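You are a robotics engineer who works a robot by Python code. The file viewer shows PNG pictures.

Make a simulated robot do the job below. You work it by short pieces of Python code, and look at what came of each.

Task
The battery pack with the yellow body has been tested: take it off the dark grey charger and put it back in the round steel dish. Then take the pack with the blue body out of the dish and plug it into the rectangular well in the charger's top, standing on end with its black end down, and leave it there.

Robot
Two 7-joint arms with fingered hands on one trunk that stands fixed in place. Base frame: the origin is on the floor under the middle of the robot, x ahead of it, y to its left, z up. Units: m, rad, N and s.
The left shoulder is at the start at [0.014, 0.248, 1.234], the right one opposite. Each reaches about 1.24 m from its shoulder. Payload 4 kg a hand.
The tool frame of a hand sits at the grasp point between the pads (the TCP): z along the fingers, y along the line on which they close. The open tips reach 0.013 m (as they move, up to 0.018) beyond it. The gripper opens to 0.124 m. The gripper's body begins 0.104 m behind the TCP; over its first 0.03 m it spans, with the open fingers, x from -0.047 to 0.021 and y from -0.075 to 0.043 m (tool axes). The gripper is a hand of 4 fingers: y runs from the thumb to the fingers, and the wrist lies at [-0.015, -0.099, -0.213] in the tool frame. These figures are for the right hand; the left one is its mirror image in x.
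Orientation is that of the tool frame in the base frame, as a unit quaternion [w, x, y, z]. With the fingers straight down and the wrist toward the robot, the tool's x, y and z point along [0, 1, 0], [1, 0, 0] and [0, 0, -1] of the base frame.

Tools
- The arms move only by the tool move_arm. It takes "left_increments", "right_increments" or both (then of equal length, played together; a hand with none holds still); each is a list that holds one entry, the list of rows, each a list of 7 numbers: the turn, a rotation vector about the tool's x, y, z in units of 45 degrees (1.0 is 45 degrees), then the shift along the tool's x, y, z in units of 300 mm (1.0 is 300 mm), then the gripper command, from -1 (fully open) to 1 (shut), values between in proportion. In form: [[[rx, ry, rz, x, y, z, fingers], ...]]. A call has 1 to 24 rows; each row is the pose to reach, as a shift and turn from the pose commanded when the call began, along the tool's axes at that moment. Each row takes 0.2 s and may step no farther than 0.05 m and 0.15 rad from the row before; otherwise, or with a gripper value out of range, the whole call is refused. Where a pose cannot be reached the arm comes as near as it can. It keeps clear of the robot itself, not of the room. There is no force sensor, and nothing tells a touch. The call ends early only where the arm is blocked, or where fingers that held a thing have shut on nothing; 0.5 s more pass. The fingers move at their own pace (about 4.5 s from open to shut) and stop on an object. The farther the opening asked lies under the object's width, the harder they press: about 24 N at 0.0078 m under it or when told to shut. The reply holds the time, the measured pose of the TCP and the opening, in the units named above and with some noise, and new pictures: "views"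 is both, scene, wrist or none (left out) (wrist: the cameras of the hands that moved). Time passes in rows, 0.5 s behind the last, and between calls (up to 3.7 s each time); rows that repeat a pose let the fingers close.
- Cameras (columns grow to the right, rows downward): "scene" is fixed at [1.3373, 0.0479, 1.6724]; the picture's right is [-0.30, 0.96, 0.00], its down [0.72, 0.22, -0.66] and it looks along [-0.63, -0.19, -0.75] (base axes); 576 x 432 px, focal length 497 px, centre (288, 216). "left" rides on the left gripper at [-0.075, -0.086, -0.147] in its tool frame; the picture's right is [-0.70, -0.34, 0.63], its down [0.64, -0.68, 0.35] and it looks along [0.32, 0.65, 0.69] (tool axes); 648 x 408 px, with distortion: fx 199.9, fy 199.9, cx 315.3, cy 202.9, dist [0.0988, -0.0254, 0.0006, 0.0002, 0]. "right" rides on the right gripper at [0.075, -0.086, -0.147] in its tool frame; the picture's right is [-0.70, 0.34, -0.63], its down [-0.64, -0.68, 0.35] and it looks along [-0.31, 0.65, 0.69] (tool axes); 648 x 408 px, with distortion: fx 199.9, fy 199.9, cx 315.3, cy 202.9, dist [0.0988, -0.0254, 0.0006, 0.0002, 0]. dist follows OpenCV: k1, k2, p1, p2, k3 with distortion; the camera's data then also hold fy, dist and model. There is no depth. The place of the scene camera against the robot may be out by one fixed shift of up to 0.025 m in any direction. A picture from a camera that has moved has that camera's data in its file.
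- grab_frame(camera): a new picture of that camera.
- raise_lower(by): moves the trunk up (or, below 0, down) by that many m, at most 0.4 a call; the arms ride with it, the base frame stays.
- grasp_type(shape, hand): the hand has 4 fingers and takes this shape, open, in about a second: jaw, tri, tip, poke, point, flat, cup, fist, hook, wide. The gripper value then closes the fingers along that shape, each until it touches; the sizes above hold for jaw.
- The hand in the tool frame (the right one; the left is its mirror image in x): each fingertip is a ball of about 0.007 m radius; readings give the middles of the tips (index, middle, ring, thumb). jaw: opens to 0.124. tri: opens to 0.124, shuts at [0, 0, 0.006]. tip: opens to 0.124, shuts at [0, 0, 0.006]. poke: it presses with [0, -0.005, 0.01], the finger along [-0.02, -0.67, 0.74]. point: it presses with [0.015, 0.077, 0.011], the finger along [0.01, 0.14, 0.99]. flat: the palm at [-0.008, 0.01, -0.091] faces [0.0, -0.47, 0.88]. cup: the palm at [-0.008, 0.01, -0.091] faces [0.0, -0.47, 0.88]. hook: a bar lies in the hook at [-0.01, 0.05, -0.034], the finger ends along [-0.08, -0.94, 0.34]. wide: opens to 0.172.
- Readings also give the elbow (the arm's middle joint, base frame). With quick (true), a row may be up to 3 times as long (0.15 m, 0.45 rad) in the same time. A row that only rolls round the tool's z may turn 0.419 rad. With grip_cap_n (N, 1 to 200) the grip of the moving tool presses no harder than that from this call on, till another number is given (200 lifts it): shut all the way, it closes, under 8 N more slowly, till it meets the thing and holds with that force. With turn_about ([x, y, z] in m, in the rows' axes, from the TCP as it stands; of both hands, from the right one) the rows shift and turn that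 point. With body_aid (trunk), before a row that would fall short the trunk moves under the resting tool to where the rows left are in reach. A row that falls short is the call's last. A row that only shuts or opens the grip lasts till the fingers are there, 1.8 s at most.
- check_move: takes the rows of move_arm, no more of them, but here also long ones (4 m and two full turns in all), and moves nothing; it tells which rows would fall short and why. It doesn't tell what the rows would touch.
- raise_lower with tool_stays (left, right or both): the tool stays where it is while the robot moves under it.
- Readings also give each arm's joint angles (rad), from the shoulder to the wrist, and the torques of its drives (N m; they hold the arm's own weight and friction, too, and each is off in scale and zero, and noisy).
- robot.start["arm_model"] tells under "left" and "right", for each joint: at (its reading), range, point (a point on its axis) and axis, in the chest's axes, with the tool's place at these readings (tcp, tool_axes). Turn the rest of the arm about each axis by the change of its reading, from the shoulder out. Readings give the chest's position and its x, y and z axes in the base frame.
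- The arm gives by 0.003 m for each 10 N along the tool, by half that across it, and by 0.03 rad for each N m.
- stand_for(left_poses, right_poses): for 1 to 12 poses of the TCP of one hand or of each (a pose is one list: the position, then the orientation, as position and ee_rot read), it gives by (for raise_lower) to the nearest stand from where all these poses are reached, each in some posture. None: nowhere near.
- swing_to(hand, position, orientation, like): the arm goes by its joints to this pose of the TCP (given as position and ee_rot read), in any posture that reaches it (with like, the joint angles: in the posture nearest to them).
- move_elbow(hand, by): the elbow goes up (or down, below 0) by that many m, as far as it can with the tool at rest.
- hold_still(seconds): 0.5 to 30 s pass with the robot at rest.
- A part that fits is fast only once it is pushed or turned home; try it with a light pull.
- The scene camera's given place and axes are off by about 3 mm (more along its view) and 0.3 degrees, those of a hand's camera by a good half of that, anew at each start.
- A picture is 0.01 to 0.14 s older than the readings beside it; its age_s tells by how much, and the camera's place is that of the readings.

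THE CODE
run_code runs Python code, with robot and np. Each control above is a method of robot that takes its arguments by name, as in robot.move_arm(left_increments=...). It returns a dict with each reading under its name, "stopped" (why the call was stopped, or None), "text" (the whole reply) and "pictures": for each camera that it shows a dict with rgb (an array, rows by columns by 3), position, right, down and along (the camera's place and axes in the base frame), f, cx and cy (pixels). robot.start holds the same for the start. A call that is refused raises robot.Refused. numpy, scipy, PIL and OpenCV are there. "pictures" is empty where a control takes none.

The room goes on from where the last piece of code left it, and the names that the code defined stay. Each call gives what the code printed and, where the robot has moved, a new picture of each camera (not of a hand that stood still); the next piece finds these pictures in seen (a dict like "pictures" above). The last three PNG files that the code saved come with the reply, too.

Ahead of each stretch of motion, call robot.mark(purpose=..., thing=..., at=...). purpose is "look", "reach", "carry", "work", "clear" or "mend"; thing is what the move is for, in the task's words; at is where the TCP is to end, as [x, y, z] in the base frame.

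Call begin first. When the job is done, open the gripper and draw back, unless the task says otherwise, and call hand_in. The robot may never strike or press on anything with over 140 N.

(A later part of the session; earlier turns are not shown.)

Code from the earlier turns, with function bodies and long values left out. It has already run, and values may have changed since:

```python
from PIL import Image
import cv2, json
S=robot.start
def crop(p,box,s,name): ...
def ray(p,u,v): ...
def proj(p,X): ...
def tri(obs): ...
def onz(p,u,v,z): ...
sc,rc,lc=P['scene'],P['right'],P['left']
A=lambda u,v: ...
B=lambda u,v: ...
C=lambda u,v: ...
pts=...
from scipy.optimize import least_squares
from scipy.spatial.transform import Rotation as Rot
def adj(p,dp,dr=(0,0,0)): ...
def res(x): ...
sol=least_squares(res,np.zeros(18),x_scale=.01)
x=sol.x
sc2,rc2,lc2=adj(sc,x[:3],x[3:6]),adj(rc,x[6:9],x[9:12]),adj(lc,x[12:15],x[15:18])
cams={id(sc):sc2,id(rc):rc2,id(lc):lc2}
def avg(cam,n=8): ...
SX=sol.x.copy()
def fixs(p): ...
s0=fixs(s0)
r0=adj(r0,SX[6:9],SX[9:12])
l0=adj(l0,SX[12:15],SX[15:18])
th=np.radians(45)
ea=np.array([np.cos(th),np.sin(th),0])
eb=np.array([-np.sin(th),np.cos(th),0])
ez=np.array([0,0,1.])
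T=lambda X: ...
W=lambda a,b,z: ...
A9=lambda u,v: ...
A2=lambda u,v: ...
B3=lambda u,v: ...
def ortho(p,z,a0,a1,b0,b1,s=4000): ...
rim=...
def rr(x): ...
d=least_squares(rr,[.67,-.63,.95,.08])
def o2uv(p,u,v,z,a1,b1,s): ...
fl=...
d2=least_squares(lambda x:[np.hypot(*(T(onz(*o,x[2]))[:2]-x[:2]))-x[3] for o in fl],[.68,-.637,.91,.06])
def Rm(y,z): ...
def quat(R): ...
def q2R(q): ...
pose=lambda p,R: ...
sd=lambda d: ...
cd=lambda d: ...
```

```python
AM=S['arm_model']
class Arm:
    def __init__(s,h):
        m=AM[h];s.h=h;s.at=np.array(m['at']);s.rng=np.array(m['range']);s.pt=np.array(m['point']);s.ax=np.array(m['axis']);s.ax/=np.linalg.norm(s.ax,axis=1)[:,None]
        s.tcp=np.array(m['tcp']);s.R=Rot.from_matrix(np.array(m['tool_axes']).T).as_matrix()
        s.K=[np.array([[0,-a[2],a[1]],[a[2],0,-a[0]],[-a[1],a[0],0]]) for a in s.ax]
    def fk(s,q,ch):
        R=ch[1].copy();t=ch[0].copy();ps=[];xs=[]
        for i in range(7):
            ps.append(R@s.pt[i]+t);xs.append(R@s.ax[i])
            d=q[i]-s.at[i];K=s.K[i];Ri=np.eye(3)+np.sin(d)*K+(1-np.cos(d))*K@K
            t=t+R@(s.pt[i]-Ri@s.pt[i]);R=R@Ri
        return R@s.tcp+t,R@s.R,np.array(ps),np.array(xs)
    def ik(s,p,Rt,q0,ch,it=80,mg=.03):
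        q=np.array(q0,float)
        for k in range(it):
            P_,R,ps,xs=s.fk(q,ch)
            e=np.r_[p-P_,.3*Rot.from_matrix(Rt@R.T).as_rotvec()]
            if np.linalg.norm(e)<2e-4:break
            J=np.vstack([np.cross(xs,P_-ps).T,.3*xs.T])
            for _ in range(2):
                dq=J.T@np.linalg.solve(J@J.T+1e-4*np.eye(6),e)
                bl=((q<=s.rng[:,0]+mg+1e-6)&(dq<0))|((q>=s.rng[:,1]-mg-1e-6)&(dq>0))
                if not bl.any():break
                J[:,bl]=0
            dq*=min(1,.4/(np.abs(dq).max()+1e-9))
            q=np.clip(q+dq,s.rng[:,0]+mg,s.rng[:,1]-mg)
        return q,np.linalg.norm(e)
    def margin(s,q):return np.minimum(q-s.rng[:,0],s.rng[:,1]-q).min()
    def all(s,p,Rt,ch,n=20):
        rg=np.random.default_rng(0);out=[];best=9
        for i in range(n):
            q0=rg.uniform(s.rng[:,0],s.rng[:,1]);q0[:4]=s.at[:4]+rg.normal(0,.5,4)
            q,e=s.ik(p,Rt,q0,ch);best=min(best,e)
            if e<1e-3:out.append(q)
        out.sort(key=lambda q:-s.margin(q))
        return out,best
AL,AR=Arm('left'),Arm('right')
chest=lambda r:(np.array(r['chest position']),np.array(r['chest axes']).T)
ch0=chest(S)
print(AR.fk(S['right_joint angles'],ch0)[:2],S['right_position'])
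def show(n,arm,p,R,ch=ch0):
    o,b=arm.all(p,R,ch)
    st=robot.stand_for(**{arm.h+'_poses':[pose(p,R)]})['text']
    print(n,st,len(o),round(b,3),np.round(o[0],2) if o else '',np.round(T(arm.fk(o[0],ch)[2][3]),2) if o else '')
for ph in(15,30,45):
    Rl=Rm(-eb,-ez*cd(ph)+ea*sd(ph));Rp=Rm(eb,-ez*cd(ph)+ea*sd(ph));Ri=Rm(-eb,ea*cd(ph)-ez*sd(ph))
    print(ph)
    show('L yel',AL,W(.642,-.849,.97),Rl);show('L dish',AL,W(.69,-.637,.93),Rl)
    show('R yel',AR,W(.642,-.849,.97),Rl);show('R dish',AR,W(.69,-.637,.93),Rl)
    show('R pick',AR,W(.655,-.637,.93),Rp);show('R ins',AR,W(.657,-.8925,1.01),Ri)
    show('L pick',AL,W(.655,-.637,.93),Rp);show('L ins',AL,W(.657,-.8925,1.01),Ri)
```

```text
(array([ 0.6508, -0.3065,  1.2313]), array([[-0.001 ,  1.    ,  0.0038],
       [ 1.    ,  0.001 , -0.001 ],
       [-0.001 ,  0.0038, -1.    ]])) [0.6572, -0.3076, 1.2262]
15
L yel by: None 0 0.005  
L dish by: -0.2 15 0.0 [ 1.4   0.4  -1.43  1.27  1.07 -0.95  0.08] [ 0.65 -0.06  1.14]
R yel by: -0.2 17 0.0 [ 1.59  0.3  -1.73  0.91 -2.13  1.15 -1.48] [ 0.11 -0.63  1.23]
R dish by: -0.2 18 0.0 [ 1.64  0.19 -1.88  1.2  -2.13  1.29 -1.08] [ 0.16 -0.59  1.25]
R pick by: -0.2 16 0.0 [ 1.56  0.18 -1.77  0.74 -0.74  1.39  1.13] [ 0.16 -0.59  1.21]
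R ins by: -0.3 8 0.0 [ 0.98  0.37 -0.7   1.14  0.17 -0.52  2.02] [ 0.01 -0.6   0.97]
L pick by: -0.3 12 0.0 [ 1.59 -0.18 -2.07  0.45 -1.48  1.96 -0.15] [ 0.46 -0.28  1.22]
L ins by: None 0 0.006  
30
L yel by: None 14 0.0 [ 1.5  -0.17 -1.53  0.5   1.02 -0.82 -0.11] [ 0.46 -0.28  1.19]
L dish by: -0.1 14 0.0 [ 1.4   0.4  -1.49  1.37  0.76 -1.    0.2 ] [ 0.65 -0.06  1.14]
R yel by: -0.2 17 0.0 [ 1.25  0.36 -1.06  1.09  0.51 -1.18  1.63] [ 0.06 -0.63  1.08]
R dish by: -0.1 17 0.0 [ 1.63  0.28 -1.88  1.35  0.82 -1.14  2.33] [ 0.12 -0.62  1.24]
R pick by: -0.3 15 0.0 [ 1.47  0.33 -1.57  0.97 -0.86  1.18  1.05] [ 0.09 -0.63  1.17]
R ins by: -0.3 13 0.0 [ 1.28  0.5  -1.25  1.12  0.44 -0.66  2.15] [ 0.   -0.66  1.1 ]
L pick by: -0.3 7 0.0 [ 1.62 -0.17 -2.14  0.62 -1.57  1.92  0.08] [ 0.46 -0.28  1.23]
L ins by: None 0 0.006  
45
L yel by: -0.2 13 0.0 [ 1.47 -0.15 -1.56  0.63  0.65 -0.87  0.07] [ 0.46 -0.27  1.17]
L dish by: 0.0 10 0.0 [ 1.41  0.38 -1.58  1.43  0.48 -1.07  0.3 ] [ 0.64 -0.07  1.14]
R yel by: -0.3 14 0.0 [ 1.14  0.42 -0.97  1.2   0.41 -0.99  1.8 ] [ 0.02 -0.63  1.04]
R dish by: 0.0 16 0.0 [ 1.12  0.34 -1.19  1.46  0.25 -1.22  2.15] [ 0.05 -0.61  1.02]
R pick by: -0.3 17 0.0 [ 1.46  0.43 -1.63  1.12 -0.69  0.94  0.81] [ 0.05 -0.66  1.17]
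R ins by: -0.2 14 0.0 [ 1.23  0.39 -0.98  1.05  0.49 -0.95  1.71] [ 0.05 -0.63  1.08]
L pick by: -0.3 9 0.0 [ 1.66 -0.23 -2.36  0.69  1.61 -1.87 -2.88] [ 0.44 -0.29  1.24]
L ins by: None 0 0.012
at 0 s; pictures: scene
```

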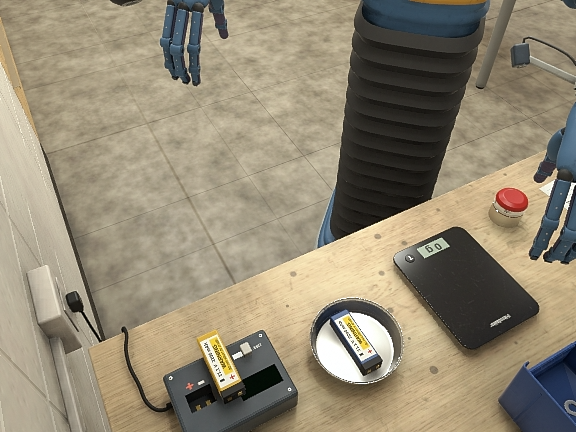

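```python
from scipy.spatial.transform import Slerp
cmd={h:(np.array(S[h+'_position']),q2R(S[h+'_ee_rot'])) for h in('left','right')}
def rows(h,seq,base=None):
    p0,R0=base or cmd[h]
    return [[[float(v) for v in(*(Rot.from_matrix(R0.T@R).as_rotvec()/(np.pi/4)),*(R0.T@(p-p0)/.3),g)] for p,R,g in seq]]
def chk(h,seq):
    r=robot.check_move(**{h+'_increments':rows(h,seq)});print(h,r['text']);return r
def Rz(d):return Rot.from_rotvec([0,0,np.radians(d)]).as_matrix()
for ph in(15,20,25,30,40):
    print('----',ph)
    Rl=Rm(-eb,-ez*cd(ph)+ea*sd(ph));Rp=Rm(eb,-ez*cd(ph)+ea*sd(ph));Ri=Rm(-eb,ea*cd(ph)-ez*sd(ph))
    r=chk('left',[(W(.635,-.849,1.04),Rl,0),(W(.642,-.849,.968),Rl,0),(W(.635,-.849,1.02),Rl,0),(W(.69,-.637,1.0),Rl,0),(W(.69,-.637,.93),Rl,0)])
    Rmid=Rm(ez,ea-ez)
    r=chk('right',[(W(.5,-.637,1.1),Rm(ea,-ez+ea*.3),0),(W(.63,-.637,1.0),Rp,0),(W(.655,-.637,.93),Rp,0),(W(.63,-.637,1.02),Rp,0),(W(.55,-.75,1.1),Rmid,0),(W(.5,-.85,1.12),Ri,0),(W(.657,-.8925,1.06),Ri,0),(W(.657,-.8925,1.0),Ri,0)])
print(r.keys())
```

```text
---- 15
left left hand would fall short: row 2 (row 2: the arm is stretched; short by 0.011 m and 0.0 rad; another posture of the arm reaches the last pose; with body_aid the robot looks for a place from which the rows are in reach)
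left fingertips at the last pose, as now bent (base frame): [[0.982, -0.014, 0.925], [0.993, -0.003, 0.93], [1.005, 0.007, 0.939], [0.889, 0.088, 0.931]]
right right hand would fall short: row 2, 3, 4, 5, 7, 8 (row 2: joint 7 at its end (1 is at the shoulder); short by 0.154 m and 1.484 rad; another posture of the arm reaches the last pose; with body_aid the robot looks for a place from which the rows are in reach)
right fingertips at the last pose, as now bent (base frame): [[1.148, -0.21, 1.008], [1.145, -0.213, 0.992], [1.139, -0.22, 0.976], [1.046, -0.116, 1.001]]
---- 20
left every row is in reach
left fingertips at the last pose, as now bent (base frame): [[0.982, -0.014, 0.925], [0.994, -0.003, 0.93], [1.004, 0.007, 0.941], [0.889, 0.088, 0.931]]
right right hand would fall short: row 2, 3, 4, 5, 8 (row 2: joint 7 at its end (1 is at the shoulder); short by 0.153 m and 1.466 rad; another posture of the arm reaches the last pose; with body_aid the robot looks for a place from which the rows are in reach)
right fingertips at the last pose, as now bent (base frame): [[1.149, -0.209, 1.007], [1.144, -0.214, 0.991], [1.138, -0.222, 0.977], [1.046, -0.117, 1.001]]
---- 25
left every row is in reach
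left fingertips at the last pose, as now bent (base frame): [[0.983, -0.013, 0.924], [0.994, -0.002, 0.931], [1.004, 0.006, 0.943], [0.889, 0.088, 0.931]]
right right hand would fall short: row 2, 3, 4, 5 (row 2: joint 7 at its end (1 is at the shoulder); short by 0.153 m and 1.466 rad; another posture of the arm reaches the last pose; with body_aid the robot looks for a place from which the rows are in reach)
right fingertips at the last pose, as now bent (base frame): [[1.149, -0.209, 1.007], [1.144, -0.214, 0.991], [1.136, -0.223, 0.978], [1.046, -0.117, 1.001]]
---- 30
left every row is in reach
left fingertips at the last pose, as now bent (base frame): [[0.983, -0.013, 0.924], [0.994, -0.002, 0.932], [1.003, 0.005, 0.945], [0.889, 0.088, 0.931]]
right right hand would fall short: row 2, 3, 4, 5 (row 2: joint 7 at its end (1 is at the shoulder); short by 0.148 m and 1.466 rad; another posture of the arm reaches the last pose; with body_aid the robot looks for a place from which the rows are in reach)
right fingertips at the last pose, as now bent (base frame): [[1.149, -0.209, 1.006], [1.143, -0.215, 0.991], [1.135, -0.225, 0.979], [1.046, -0.117, 1.001]]
---- 40
left every row is in reach
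left fingertips at the last pose, as now bent (base frame): [[0.984, -0.012, 0.923], [0.994, -0.003, 0.934], [1.001, 0.004, 0.949], [0.889, 0.088, 0.931]]
right right hand would fall short: row 2, 3, 4, 5 (row 2: joint 7 at its end (1 is at the shoulder); short by 0.15 m and 1.484 rad; another posture of the arm reaches the last pose; with body_aid the robot looks for a place from which the rows are in reach)
right fingertips at the last pose, as now bent (base frame): [[1.15, -0.208, 1.005], [1.142, -0.216, 0.991], [1.132, -0.227, 0.982], [1.046, -0.117, 1.001]]
dict_keys(['stopped', 'text', 'right hand would fall short', 'right fingertips at the last pose, as now bent (base frame)', 'pictures'])
at 0 s; pictures: scene
```

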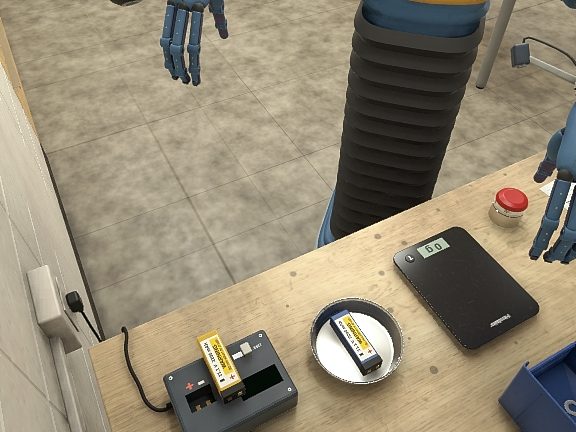

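```python
from scipy.interpolate import BSpline
G=lambda w:float(np.clip(1-2*w/.124,-1,1))
def curve(ctrl):
    ctrl=np.array(ctrl);n=len(ctrl);k=min(n-1,2)
    t=np.r_[[0]*k,np.linspace(0,1,n-k+1),[1]*k]
    X=BSpline(t,ctrl,k)(np.linspace(0,1,400));L=np.r_[0,np.cumsum(np.linalg.norm(np.diff(X,axis=0),axis=1))]
    return X,L
def ease(n,r=.3):
    t=(np.arange(n)+.5)/n;v=np.minimum(1,np.minimum(t,1-t)/r);return np.cumsum(v)/v.sum()
def path(h,ctrl,R1,g,n=None,step=.045,start=None,rs=(0,1)):
    p0,R0=start or cmd[h]
    X,L=curve([p0]+list(ctrl));rv=Rot.from_matrix(R1@R0.T).as_rotvec()
    if n is None:n=max(2,int(np.ceil(max(L[-1]/step,np.linalg.norm(rv)/.135/(rs[1]-rs[0]))/.7)))
    out=[]
    for s in ease(n):
        p=np.array([np.interp(s*L[-1],L,X[:,i]) for i in range(3)])
        out.append((p,Rot.from_rotvec(rv*np.clip((s-rs[0])/(rs[1]-rs[0]),0,1)).as_matrix()@R0,g))
    return out
LOG=[]
def rep(r,hs):
    print('t',r['time_s'],'stopped',r['stopped'],'chest',r['chest position'])
    for h in hs:
        p=np.array(r[h+'_position']);R=q2R(r[h+'_ee_rot'])
        print(h,'T',T(p),'err',T(p-cmd[h][0]),'rot err',T(Rot.from_matrix(R@cmd[h][1].T).as_rotvec()),'gap',r[h+'_finger_gap'])
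        print('  q',r[h+'_joint angles'],'tau',r[h+'_joint torques'],'elbow',T(np.array(r[h+'_elbow'])))
        print('  tips tool',r[h+'_fingertips']);print('  tips T',[T(p+R@t).round(4).tolist() for t in np.array(r[h+'_fingertips'])])
def go(left=None,right=None,**kw):
    global last
    a={};hs=[]
    for h,s in(('left',left),('right',right)):
        if s:a[h+'_increments']=rows(h,s);hs.append(h)
    r=robot.move_arm(**a,**kw)
    for h,s in(('left',left),('right',right)):
        if s:cmd[h]=(s[-1][0].copy(),s[-1][1].copy())
    last=r;LOG.append(r);rep(r,hs)
    extra=[k for k in r if k not in S]
    if extra:print({k:r[k] for k in extra})
    return r
print('button',T(tri([(s0,*A(479,339)[1:]),(l0,*C(615,240)[1:]),(r0,*B(927,577)[1:])])[0]))
RL=Rm(-eb,-ez*cd(27)+ea*sd(27))
seq=path('left',[W(.63,-.80,1.12),W(.625,-.849,1.025)],RL,G(.054),n=17)
r=chk('left',seq)
if 'every row' in r['text']:
    robot.mark(purpose='reach',thing='battery pack with the yellow body',at=W(.638,-.849,.974).tolist())
    r=robot.grasp_type(shape='tri',hand='left');print(r['left_fingertips'])
    r=go(left=seq)
```

```text
button [ 0.6245 -0.8036  0.9652]
left every row is in reach
left fingertips at the last pose, as now bent (base frame): [[1.087, -0.209, 1.019], [1.097, -0.199, 1.027], [1.107, -0.19, 1.039], [0.993, -0.108, 1.026]]
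[[-0.009, 0.0685, 0.0056], [0.0088, 0.0692, 0.0048], [0.0239, -0.0101, -0.0641], [0.0001, -0.069, 0.0015]]
t 5.6 stopped None chest [-0.0178, -0.0045, 1.2322]
left T [ 0.6256 -0.8478  1.0272] err [0.0006 0.0012 0.0022] rot err [ 0.0002 -0.003   0.0001] gap 0.053
  q [1.555, -0.106, -1.47, 0.644, 1.025, -0.932, -0.061] tau [75.8, -2.6, 8.83, -0.47, 0.2, 0.99, 0.31] elbow [ 0.4827 -0.2592  1.219 ]
  tips tool [[-0.009, 0.0335, 0.0045], [0.0091, 0.0339, 0.005], [0.0236, -0.0101, -0.0668], [0.0001, -0.0347, 0.0054]]
  tips T [[0.6197, -0.8813, 1.0191], [0.636, -0.8817, 1.0269], [0.6161, -0.8377, 1.0974], [0.6282, -0.8131, 1.0224]]
{"left joints allow a turn about the tool's z of": [0.349, -1.222]}
at 6 s; pictures: scene, left
```

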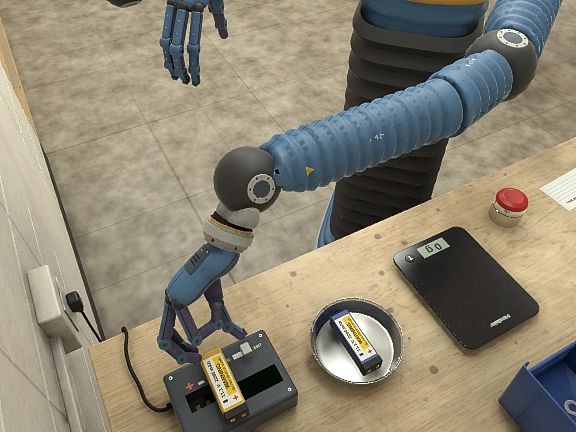

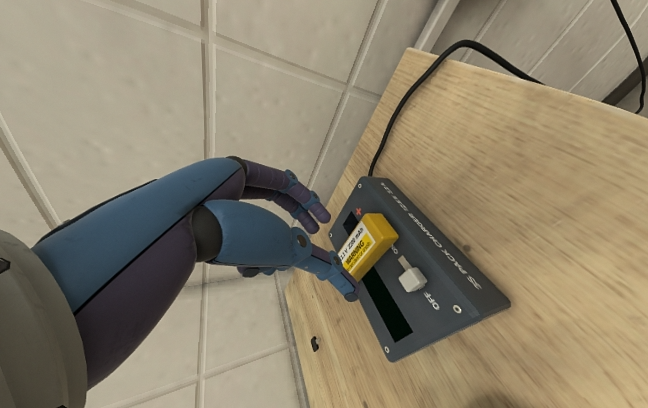

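```python
def fixh(p,h):
    x=SX[6:12] if h=='right' else SX[12:18];p0=rc if h=='right' else lc
    C0=np.array([p0['right'],p0['down'],p0['along']]);C1=np.array([p['right'],p['down'],p['along']])
    return adj(p,C1.T@C0@x[:3],C1.T@C0@x[3:])
s1=fixs(avg('scene',5));l1raw=avg('left',5);l1=fixh(l1raw,'left');r1=fixh(avg('right',5),'right')
crop(s1,(145,320,305,432),8,'a.png')
crop(l1,(300,160,520,380),5,'b.png')
Image.fromarray(np.hstack([ortho(p,.977,.55,.75,-.92,-.78,3000) for p in(s0,s1,l1,r1)])).save('c.png')
```

```text
at 6 s; pictures: a.png, b.png, c.png
```

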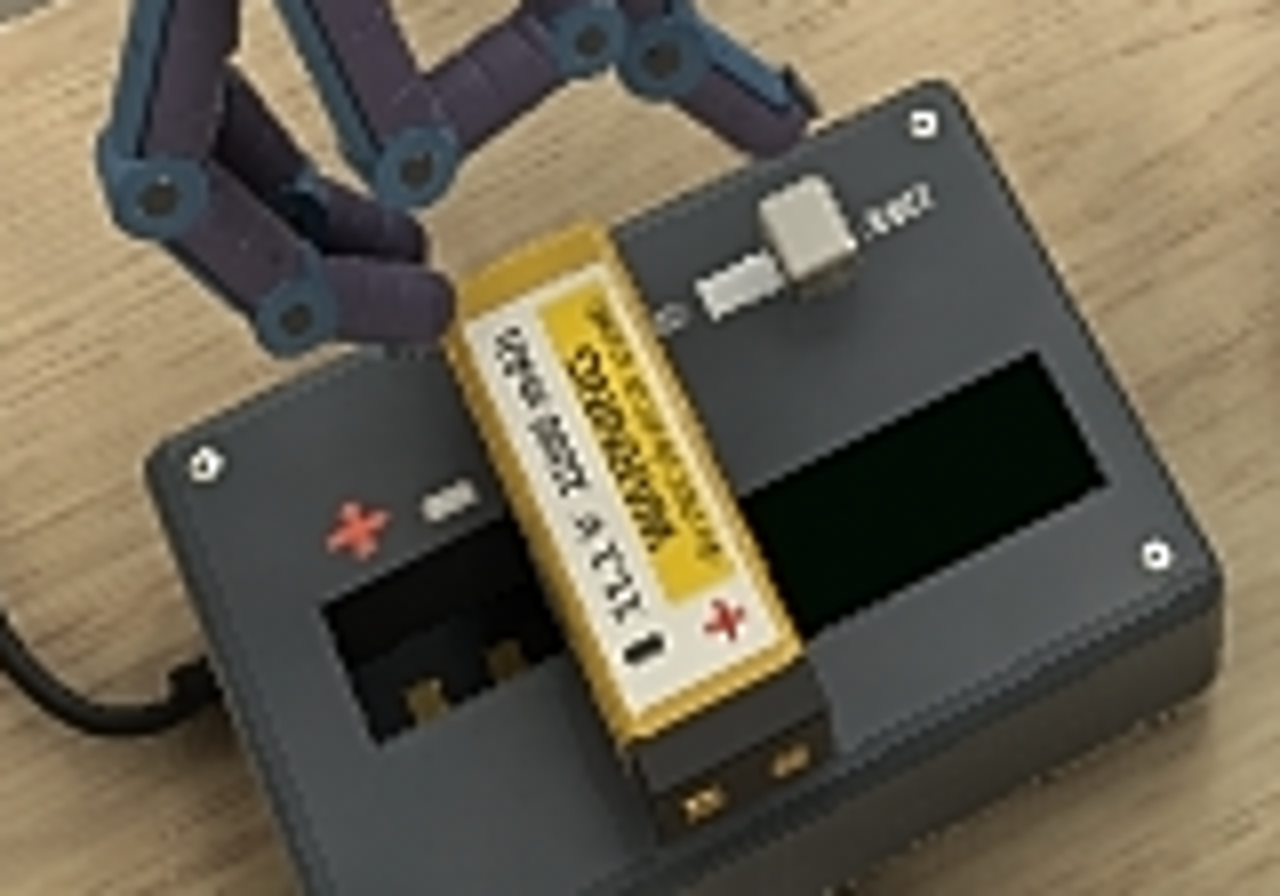

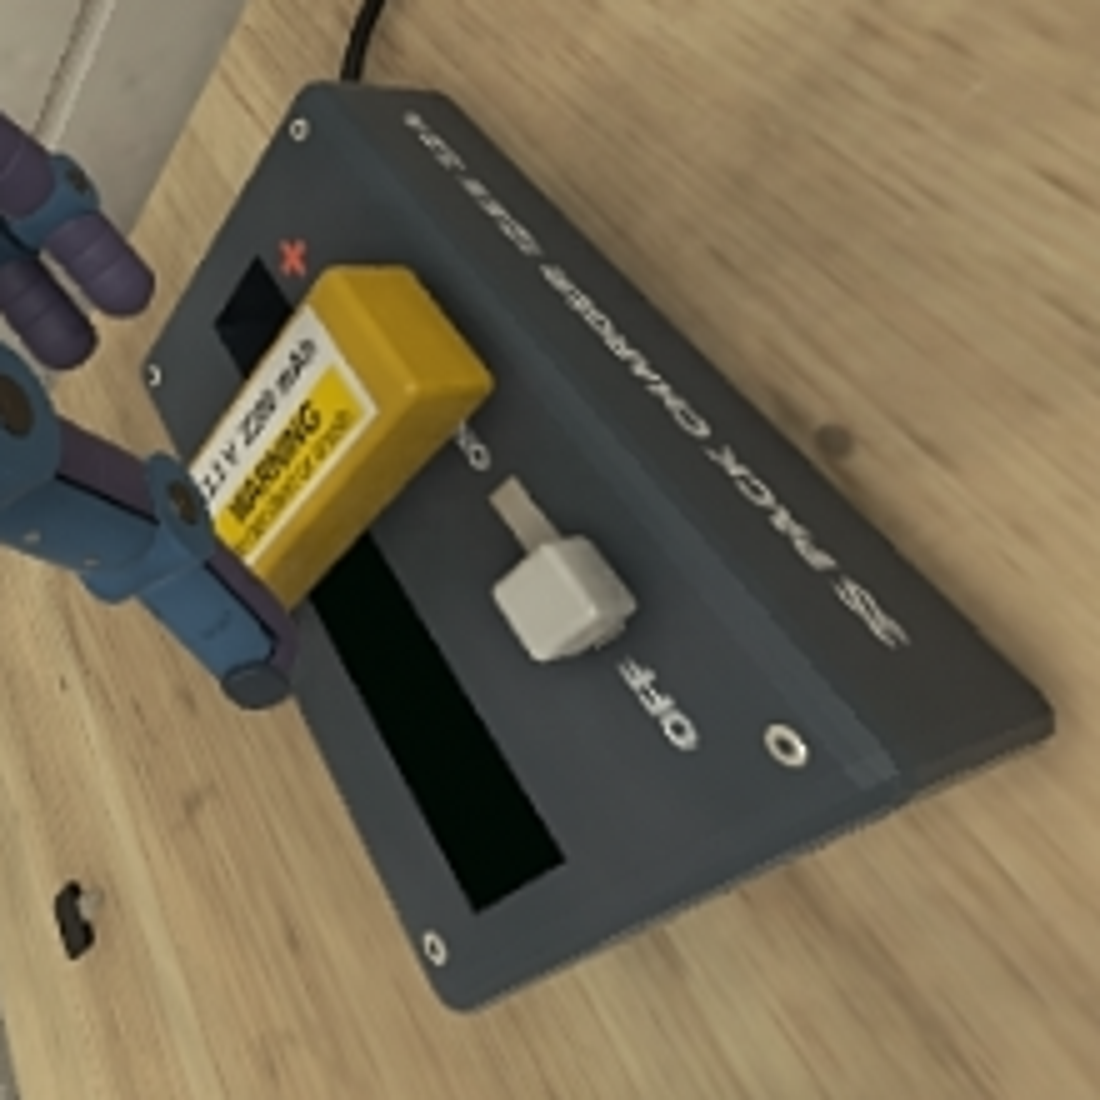

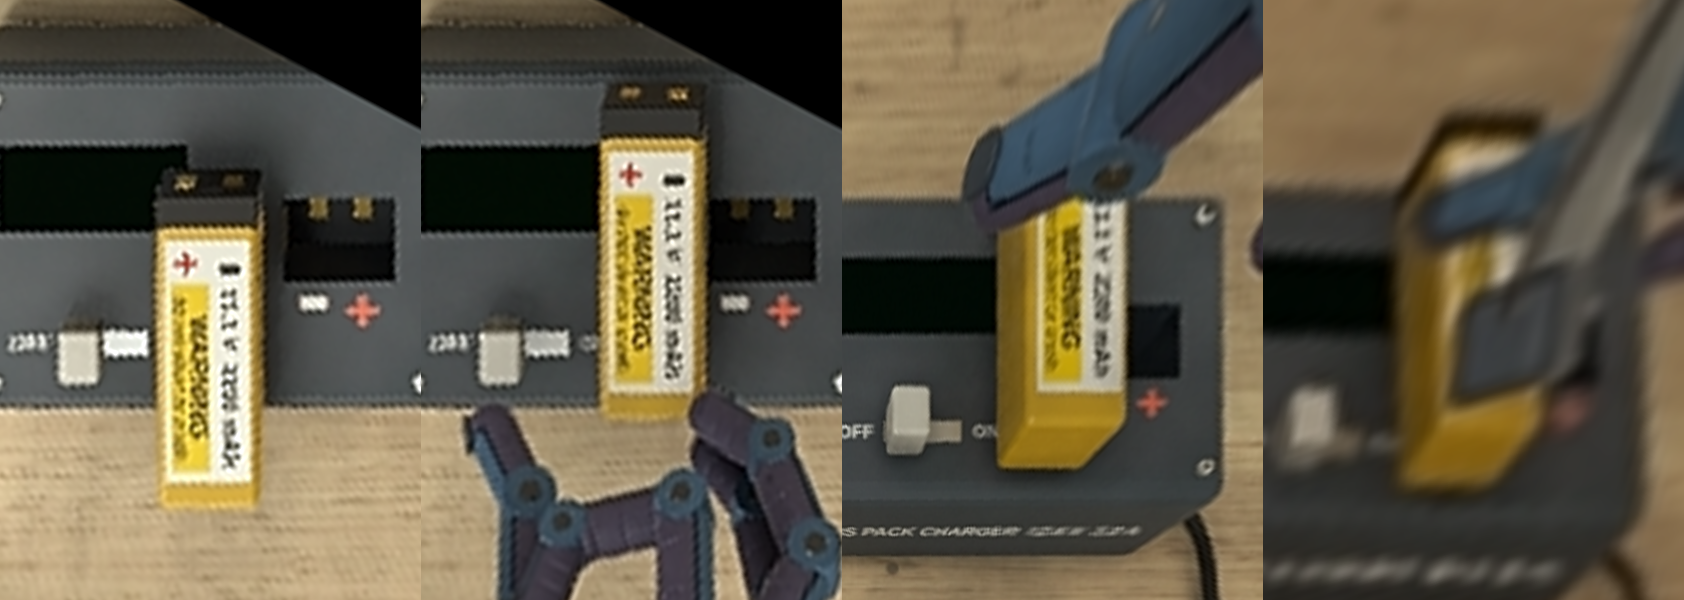

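```python
D=lambda u,v:(l1raw,300+u/5-.5,160+v/5-.5)
A8=lambda u,v:(sc,145+u/8-.5,320+v/8-.5)
obs={k:list(v) for k,v in pts.items() if 'top' not in k}
obs['screw far+y'].append(D(434,947));obs['screw near+y'].append(D(786,746));obs['screw near-y'].append(D(299,129));obs['screw far-y'].append(D(153,376));obs['plus chg'].append(D(293,258))
obs['disp1']=[A8(1035,350),D(566,861),C(443,397)];obs['disp2']=[A8(1108,483),D(477,914),C(334,432)]
obs['w1']=[A8(318,608),D(259,255)];obs['w4']=[A8(378,747),D(214,325)]
kind={id(sc):'scene',id(rc):'right',id(lc):'left',id(l1raw):'left'}
def fixany(p,k):return fixs(p) if k=='scene' else fixh(p,k)
def res2(x):
    global SX
    SX=x;r=[];cc={}
    for k,o in obs.items():
        oo=[(cc.setdefault(id(p),fixany(p,kind[id(p)])),u,v) for p,u,v in o]
        X,_=tri(oo)
        for _ in range(2):
            e=np.concatenate([proj(p,X)[0]-[u,v] for p,u,v in oo])
            J=np.concatenate([(proj(p,X+1e-5*np.eye(3))-proj(p,X)).T/1e-5 for p,u,v in oo])
            X=X-np.linalg.lstsq(J,e,rcond=None)[0]
        XS[k]=X
        for p,u,v in oo:r+=list((proj(p,X)[0]-[u,v])/0.25)
    r+=list(x[:3]/.015)+list(x[3:6]/.005)+list(x[6:9]/.0015)+list(x[9:12]/.003)+list(x[12:15]/.0015)+list(x[15:18]/.003)
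    zs=np.array([XS[k][2] for k in XS if k[:2] in('sc','di','w1','w4')]);r+=list((zs-zs.mean())/.0003)
    return np.array(r)
XS={}
sol=least_squares(res2,SX.copy(),x_scale=.01,max_nfev=8);res2(sol.x);print(SX.reshape(-1,3),sol.cost)
for k in XS:print(k,T(XS[k]))
s1=fixs({**sc,'rgb':s1['rgb']});l1=fixh(l1raw,'left')
print('yel label corners',T(tri([(s1,*A8(467,325)[1:]),(l1,*D(305,304)[1:])])[0]),T(tri([(s1,*A8(603,260)[1:]),(l1,*D(379,411)[1:])])[0]))
for ph in(27,32,36):
    RL2=Rm(-eb,-ez*cd(ph)+ea*sd(ph))
    chk('left',path('left',[W(.65,-.8575,1.005),W(.654,-.8575,.969)],RL2,G(.054),n=6))
```

```text
[[-0.0141 -0.0135 -0.0035]
 [ 0.001  -0.0017 -0.0035]
 [ 0.0002 -0.0016  0.0001]
 [-0.0029 -0.0031 -0.002 ]
 [-0.0006  0.0001  0.    ]
 [-0.0011 -0.0013  0.002 ]] 18.98119669600605
screw far+y [ 0.7078 -0.7757  0.9529]
screw near+y [ 0.6098 -0.7755  0.953 ]
screw near-y [ 0.6099 -0.9235  0.9533]
screw far-y [ 0.7085 -0.9238  0.9527]
plus chg [ 0.635  -0.9028  0.9532]
plus yel [ 0.6618 -0.8441  0.977 ]
minus yel [ 0.6587 -0.8587  0.9765]
plus blue [ 0.7085 -0.6323  0.9387]
minus blue [ 0.7067 -0.6472  0.9384]
disp1 [ 0.6622 -0.7768  0.9528]
disp2 [ 0.6915 -0.7768  0.9525]
w1 [ 0.645  -0.9141  0.9522]
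w4 [ 0.6735 -0.9137  0.9527]
yel label corners [ 0.6188 -0.8722  0.9776] [ 0.6186 -0.8447  0.9769]
left every row is in reach
left fingertips at the last pose, as now bent (base frame): [[1.088, -0.171, 0.962], [1.099, -0.159, 0.971], [1.054, -0.143, 1.041], [1.045, -0.116, 0.966]]
left every row is in reach
left fingertips at the last pose, as now bent (base frame): [[1.088, -0.17, 0.962], [1.099, -0.159, 0.971], [1.049, -0.147, 1.04], [1.045, -0.115, 0.966]]
left every row is in reach
left fingertips at the last pose, as now bent (base frame): [[1.089, -0.17, 0.962], [1.099, -0.159, 0.972], [1.046, -0.15, 1.039], [1.046, -0.115, 0.966]]
at 6 s; pictures: scene
```

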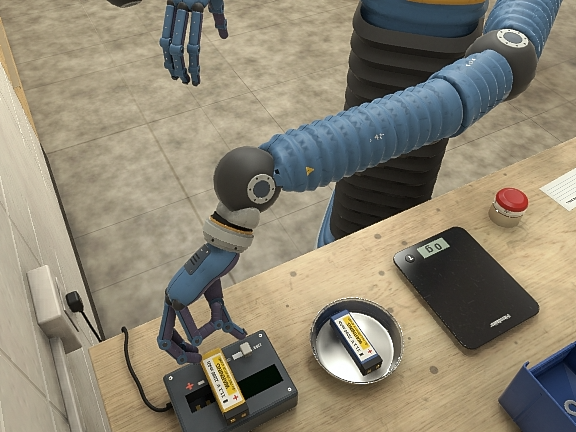

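```python
RL=Rm(-eb,-ez*cd(30)+ea*sd(30))
PY=W(.656,-.859,.9685)
robot.mark(purpose='reach',thing='battery pack with the yellow body',at=PY.tolist())
seq=path('left',[W(.652,-.859,1.005),PY],RL,G(.054),n=6)
if 'every row' in chk('left',seq)['text']:
    r=go(left=seq,views='both')
    crop(r['pictures']['scene'],(145,320,305,432),7,'a.png');crop(r['pictures']['left'],(250,160,520,380),4,'b.png')
```

```text
left every row is in reach
left fingertips at the last pose, as now bent (base frame): [[1.091, -0.17, 0.962], [1.102, -0.159, 0.971], [1.054, -0.145, 1.04], [1.048, -0.115, 0.965]]
t 7.1 stopped None chest [-0.0179, -0.0048, 1.2322]
left T [ 0.6561 -0.8589  0.9713] err [0.0001 0.0001 0.0028] rot err [ 0.0047  0.0007 -0.0004] gap 0.053
  q [1.499, -0.199, -1.461, 0.415, 1.009, -0.815, -0.183] tau [73.69, -4.18, 6.75, 0.08, 0.43, 1.13, 0.34] elbow [ 0.4428 -0.2837  1.1923]
  tips tool [[-0.009, 0.0335, 0.0045], [0.0091, 0.0339, 0.005], [0.0236, -0.0101, -0.0668], [0.0001, -0.0347, 0.0054]]
  tips T [[0.6506, -0.8924, 0.9627], [0.6665, -0.8928, 0.9714], [0.6432, -0.8491, 1.041], [0.6589, -0.8242, 0.9668]]
{"left joints allow a turn about the tool's z of": [0.0, -0.873]}
at 7 s; pictures: scene, left, a.png, b.png
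```

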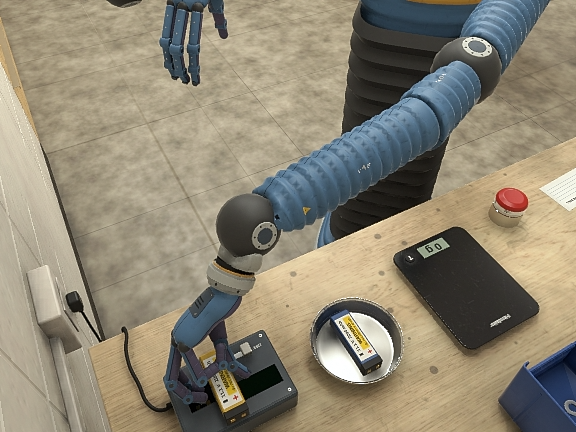

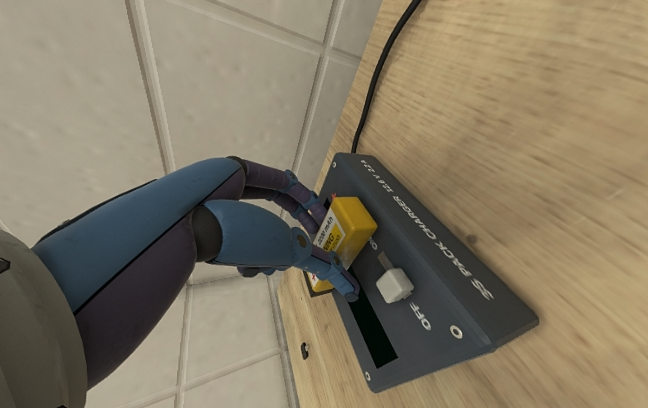

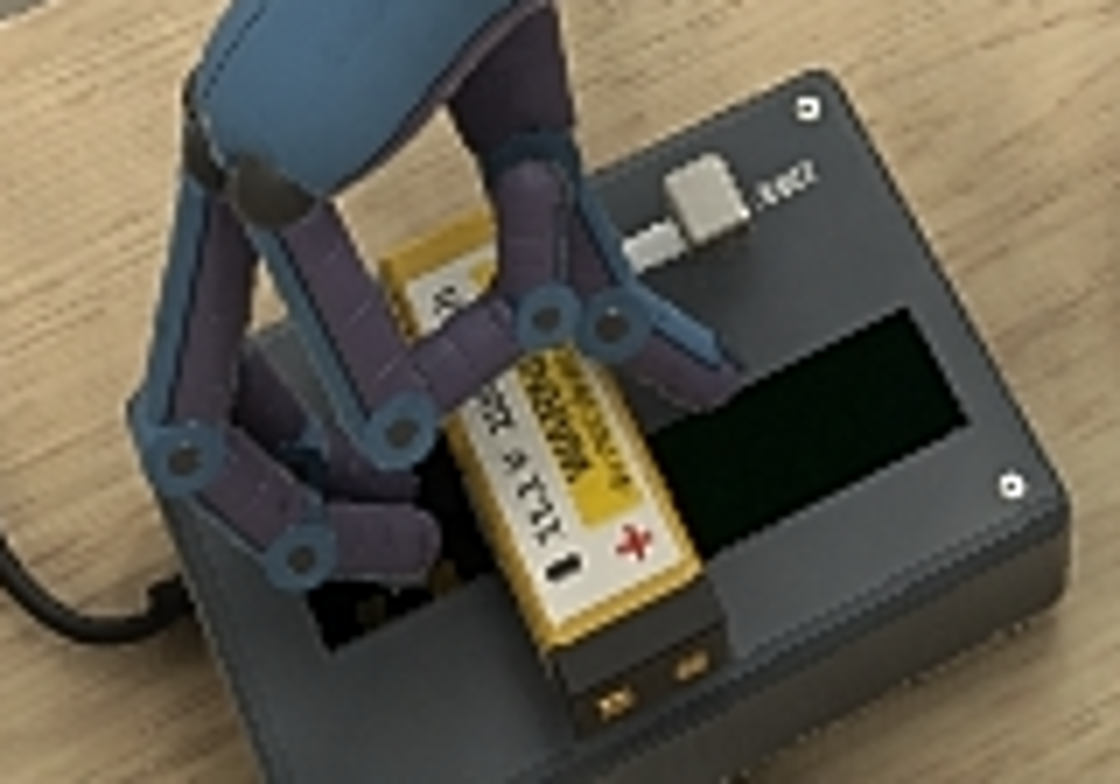

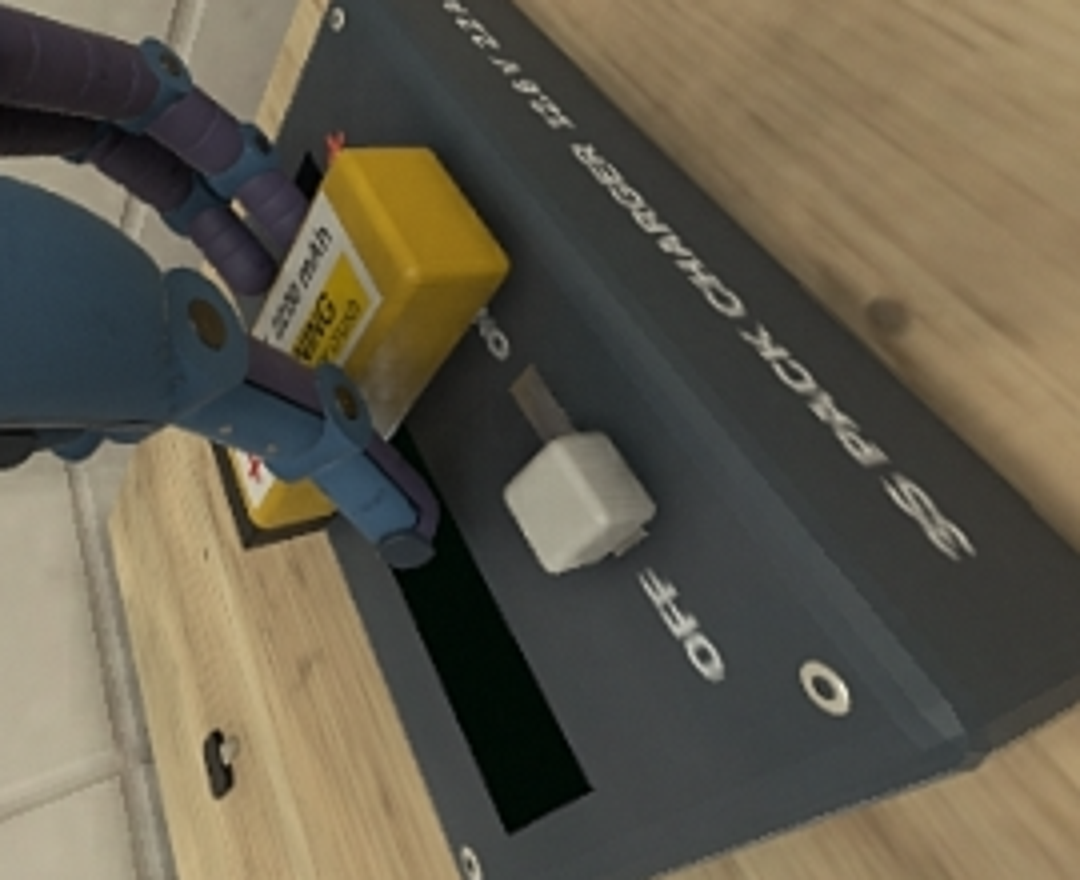

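```python
s2=fixs(r['pictures']['scene']);l2raw=r['pictures']['left'];l2=fixh(l2raw,'left')
pL=np.array(r['left_position']);RLm=q2R(r['left_ee_rot'])
A7=lambda u,v:(s2,145+u/7-.5,320+v/7-.5);E=lambda u,v:(l2,250+u/4-.5,160+v/4-.5)
def onplane(ob,p,R,x):
    o,d=ray(*ob);o=R.T@(o-p);d=R.T@d;return o+d*(x-o[0])/d[0]
print('thumb dip scene',onplane(A7(607,327),pL,RLm,.008),'left',onplane(E(345,400),pL,RLm,-.008),'pip',onplane(E(207,318),pL,RLm,-.009))
print('middle dip',onplane(A7(300,558),pL,RLm,.017),'pip',onplane(A7(183,457),pL,RLm,.018))
tips=np.array(r['left_fingertips'])@RLm.T+pL
print((proj(s2,tips)+.5-[145,320])*7,(proj(l2,tips)+.5-[250,160])*4)
```

```text
thumb dip scene [ 0.008  -0.0188 -0.0188] left [-0.008  -0.0194 -0.0091] pip [-0.009  -0.0104 -0.0463]
middle dip [ 0.017   0.0532 -0.0081] pip [ 0.018  0.066 -0.042]
[[380.4697 487.0969]
 [401.4877 539.9503]
 [521.0977 193.4858]
 [697.0192 364.3564]] [[293.916  223.2848]
 [245.328  266.0296]
 [-11.1518 405.9838]
 [387.9949 502.4302]]
at 7 s; pictures: none, as the robot has not moved
```

```python
seq=[(PY+eb*d,RL,1.) for d in(.001,.0025,.004,.004)]
r=go(left=seq,views='both')
crop(r['pictures']['scene'],(145,320,305,432),7,'a.png');crop(r['pictures']['left'],(250,160,520,380),4,'b.png')
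```

```text
t 8.4 stopped None chest [-0.0181, -0.0047, 1.2322]
left T [ 0.6558 -0.8538  0.9717] err [-0.0002  0.0012  0.0032] rot err [ 0.0004  0.0004 -0.0016] gap 0.0372
  q [1.497, -0.164, -1.468, 0.48, 0.991, -0.829, -0.145] tau [72.39, -3.11, 7.21, -0.24, 0.39, 0.9, 0.3] elbow [ 0.4576 -0.276   1.189 ]
  tips tool [[-0.0086, 0.0281, 0.0057], [0.0087, 0.0263, 0.0048], [0.024, -0.0091, -0.0729], [-0.0004, -0.0207, 0.0085]]
  tips T [[0.6512, -0.8819, 0.9625], [0.6657, -0.8801, 0.9719], [0.6402, -0.8447, 1.0468], [0.6598, -0.8331, 0.9641]]
{"left joints allow a turn about the tool's z of": [0.175, -0.873]}
at 8 s; pictures: scene, left, a.png, b.png
```

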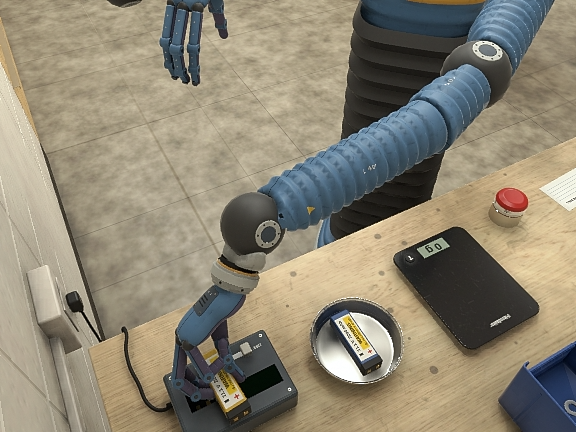

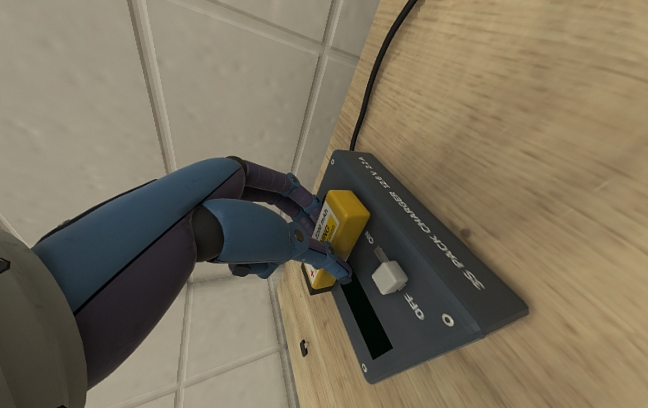

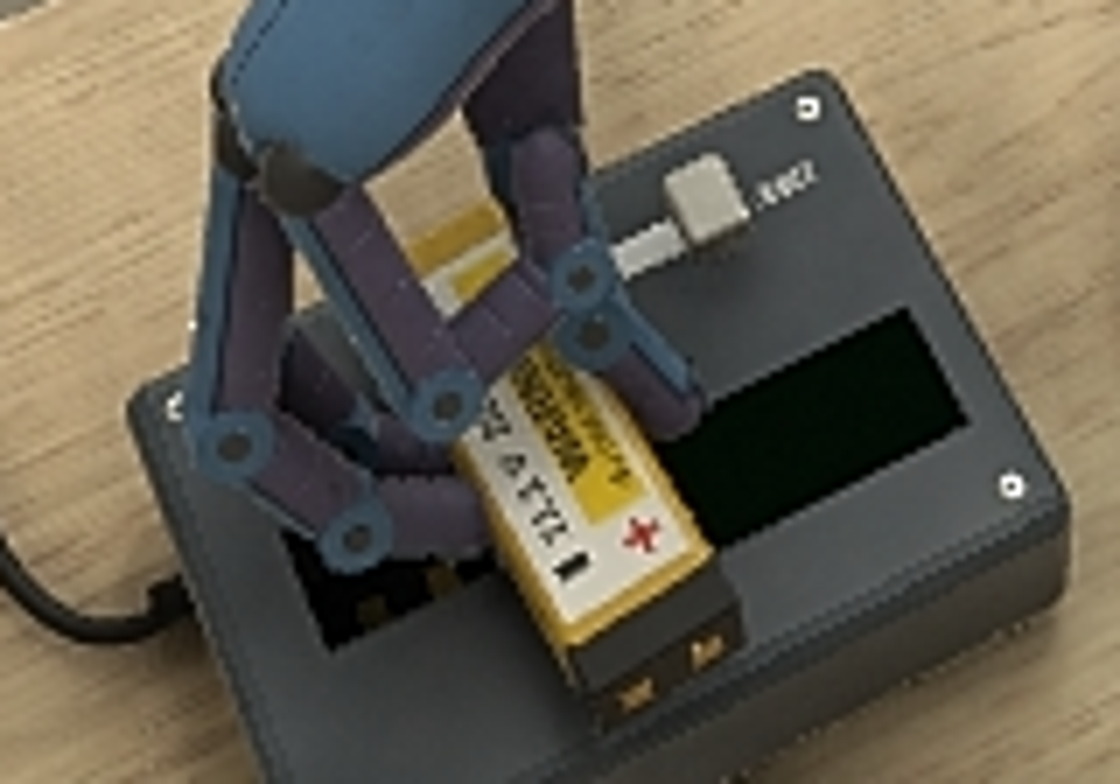

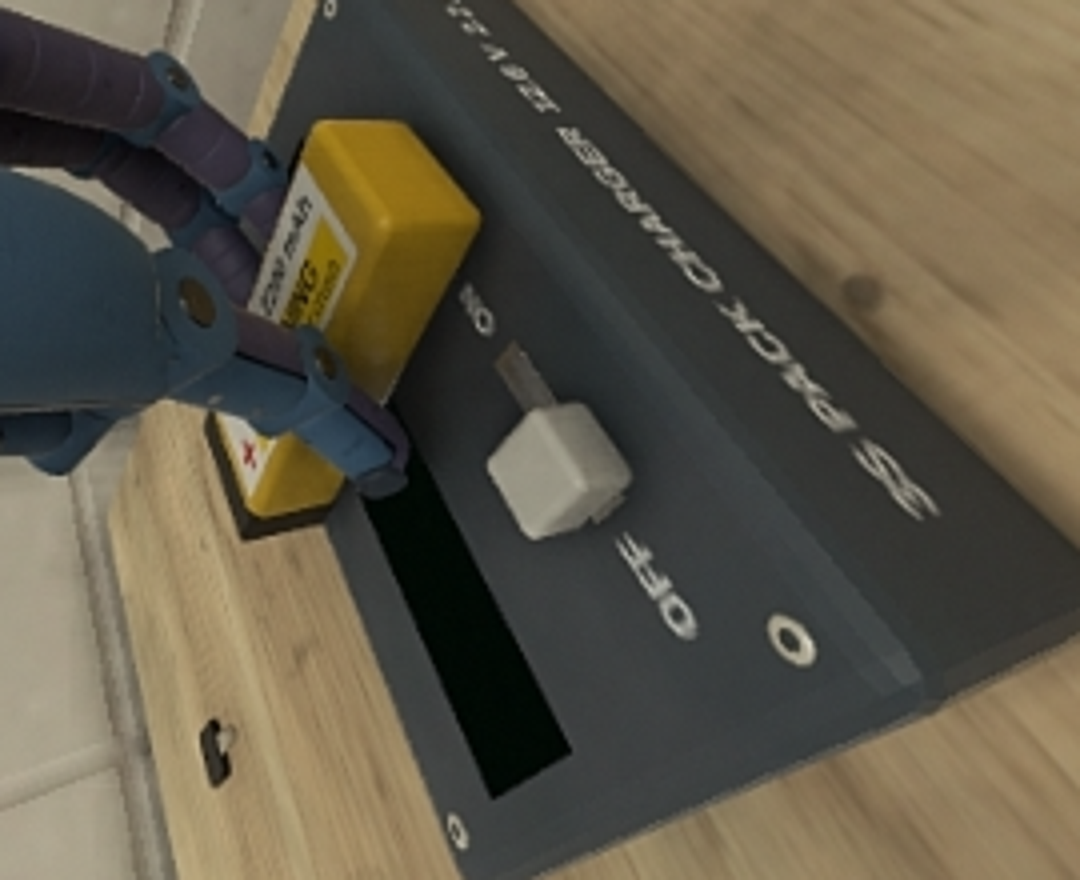

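```python
PW=W(.685,-.45,1.045)
robot.mark(purpose='carry',thing='battery pack with the yellow body',at=PW.tolist())
seq=path('left',[W(.654,-.855,1.035),W(.665,-.74,1.055),PW],RL,1.,n=16)
if 'every row' in chk('left',seq)['text']:
    r=go(left=seq,views='both')
    crop(r['pictures']['scene'],(290,180,530,400),5,'a.png');crop(r['pictures']['left'],(250,160,520,380),4,'b.png')
```

```text
left every row is in reach
left fingertips at the last pose, as now bent (base frame): [[0.818, 0.144, 1.038], [0.828, 0.156, 1.047], [0.784, 0.164, 1.122], [0.79, 0.185, 1.04]]
t 12.6 stopped None chest [-0.0201, -0.0012, 1.2313]
left T [ 0.6865 -0.4482  1.0453] err [0.0015 0.0018 0.0003] rot err [ 0.003   0.0014 -0.0009] gap 0.0338
  q [1.546, 0.771, -1.492, 1.878, 0.881, -1.152, 0.271] tau [58.15, -1.79, 16.11, -1.79, -0.29, 0.85, 0.24] elbow [0.7039 0.1223 1.2175]
  tips tool [[-0.0087, 0.0284, 0.0057], [0.0087, 0.0263, 0.0048], [0.0247, -0.0058, -0.0789], [-0.0008, -0.0203, 0.008]]
  tips T [[0.6818, -0.4766, 1.0359], [0.6964, -0.4745, 1.0454], [0.6686, -0.4427, 1.126], [0.6898, -0.4279, 1.038]]
{"left joints allow a turn about the tool's z of": [3.316, -2.443]}
at 13 s; pictures: scene, left, a.png, b.png
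```

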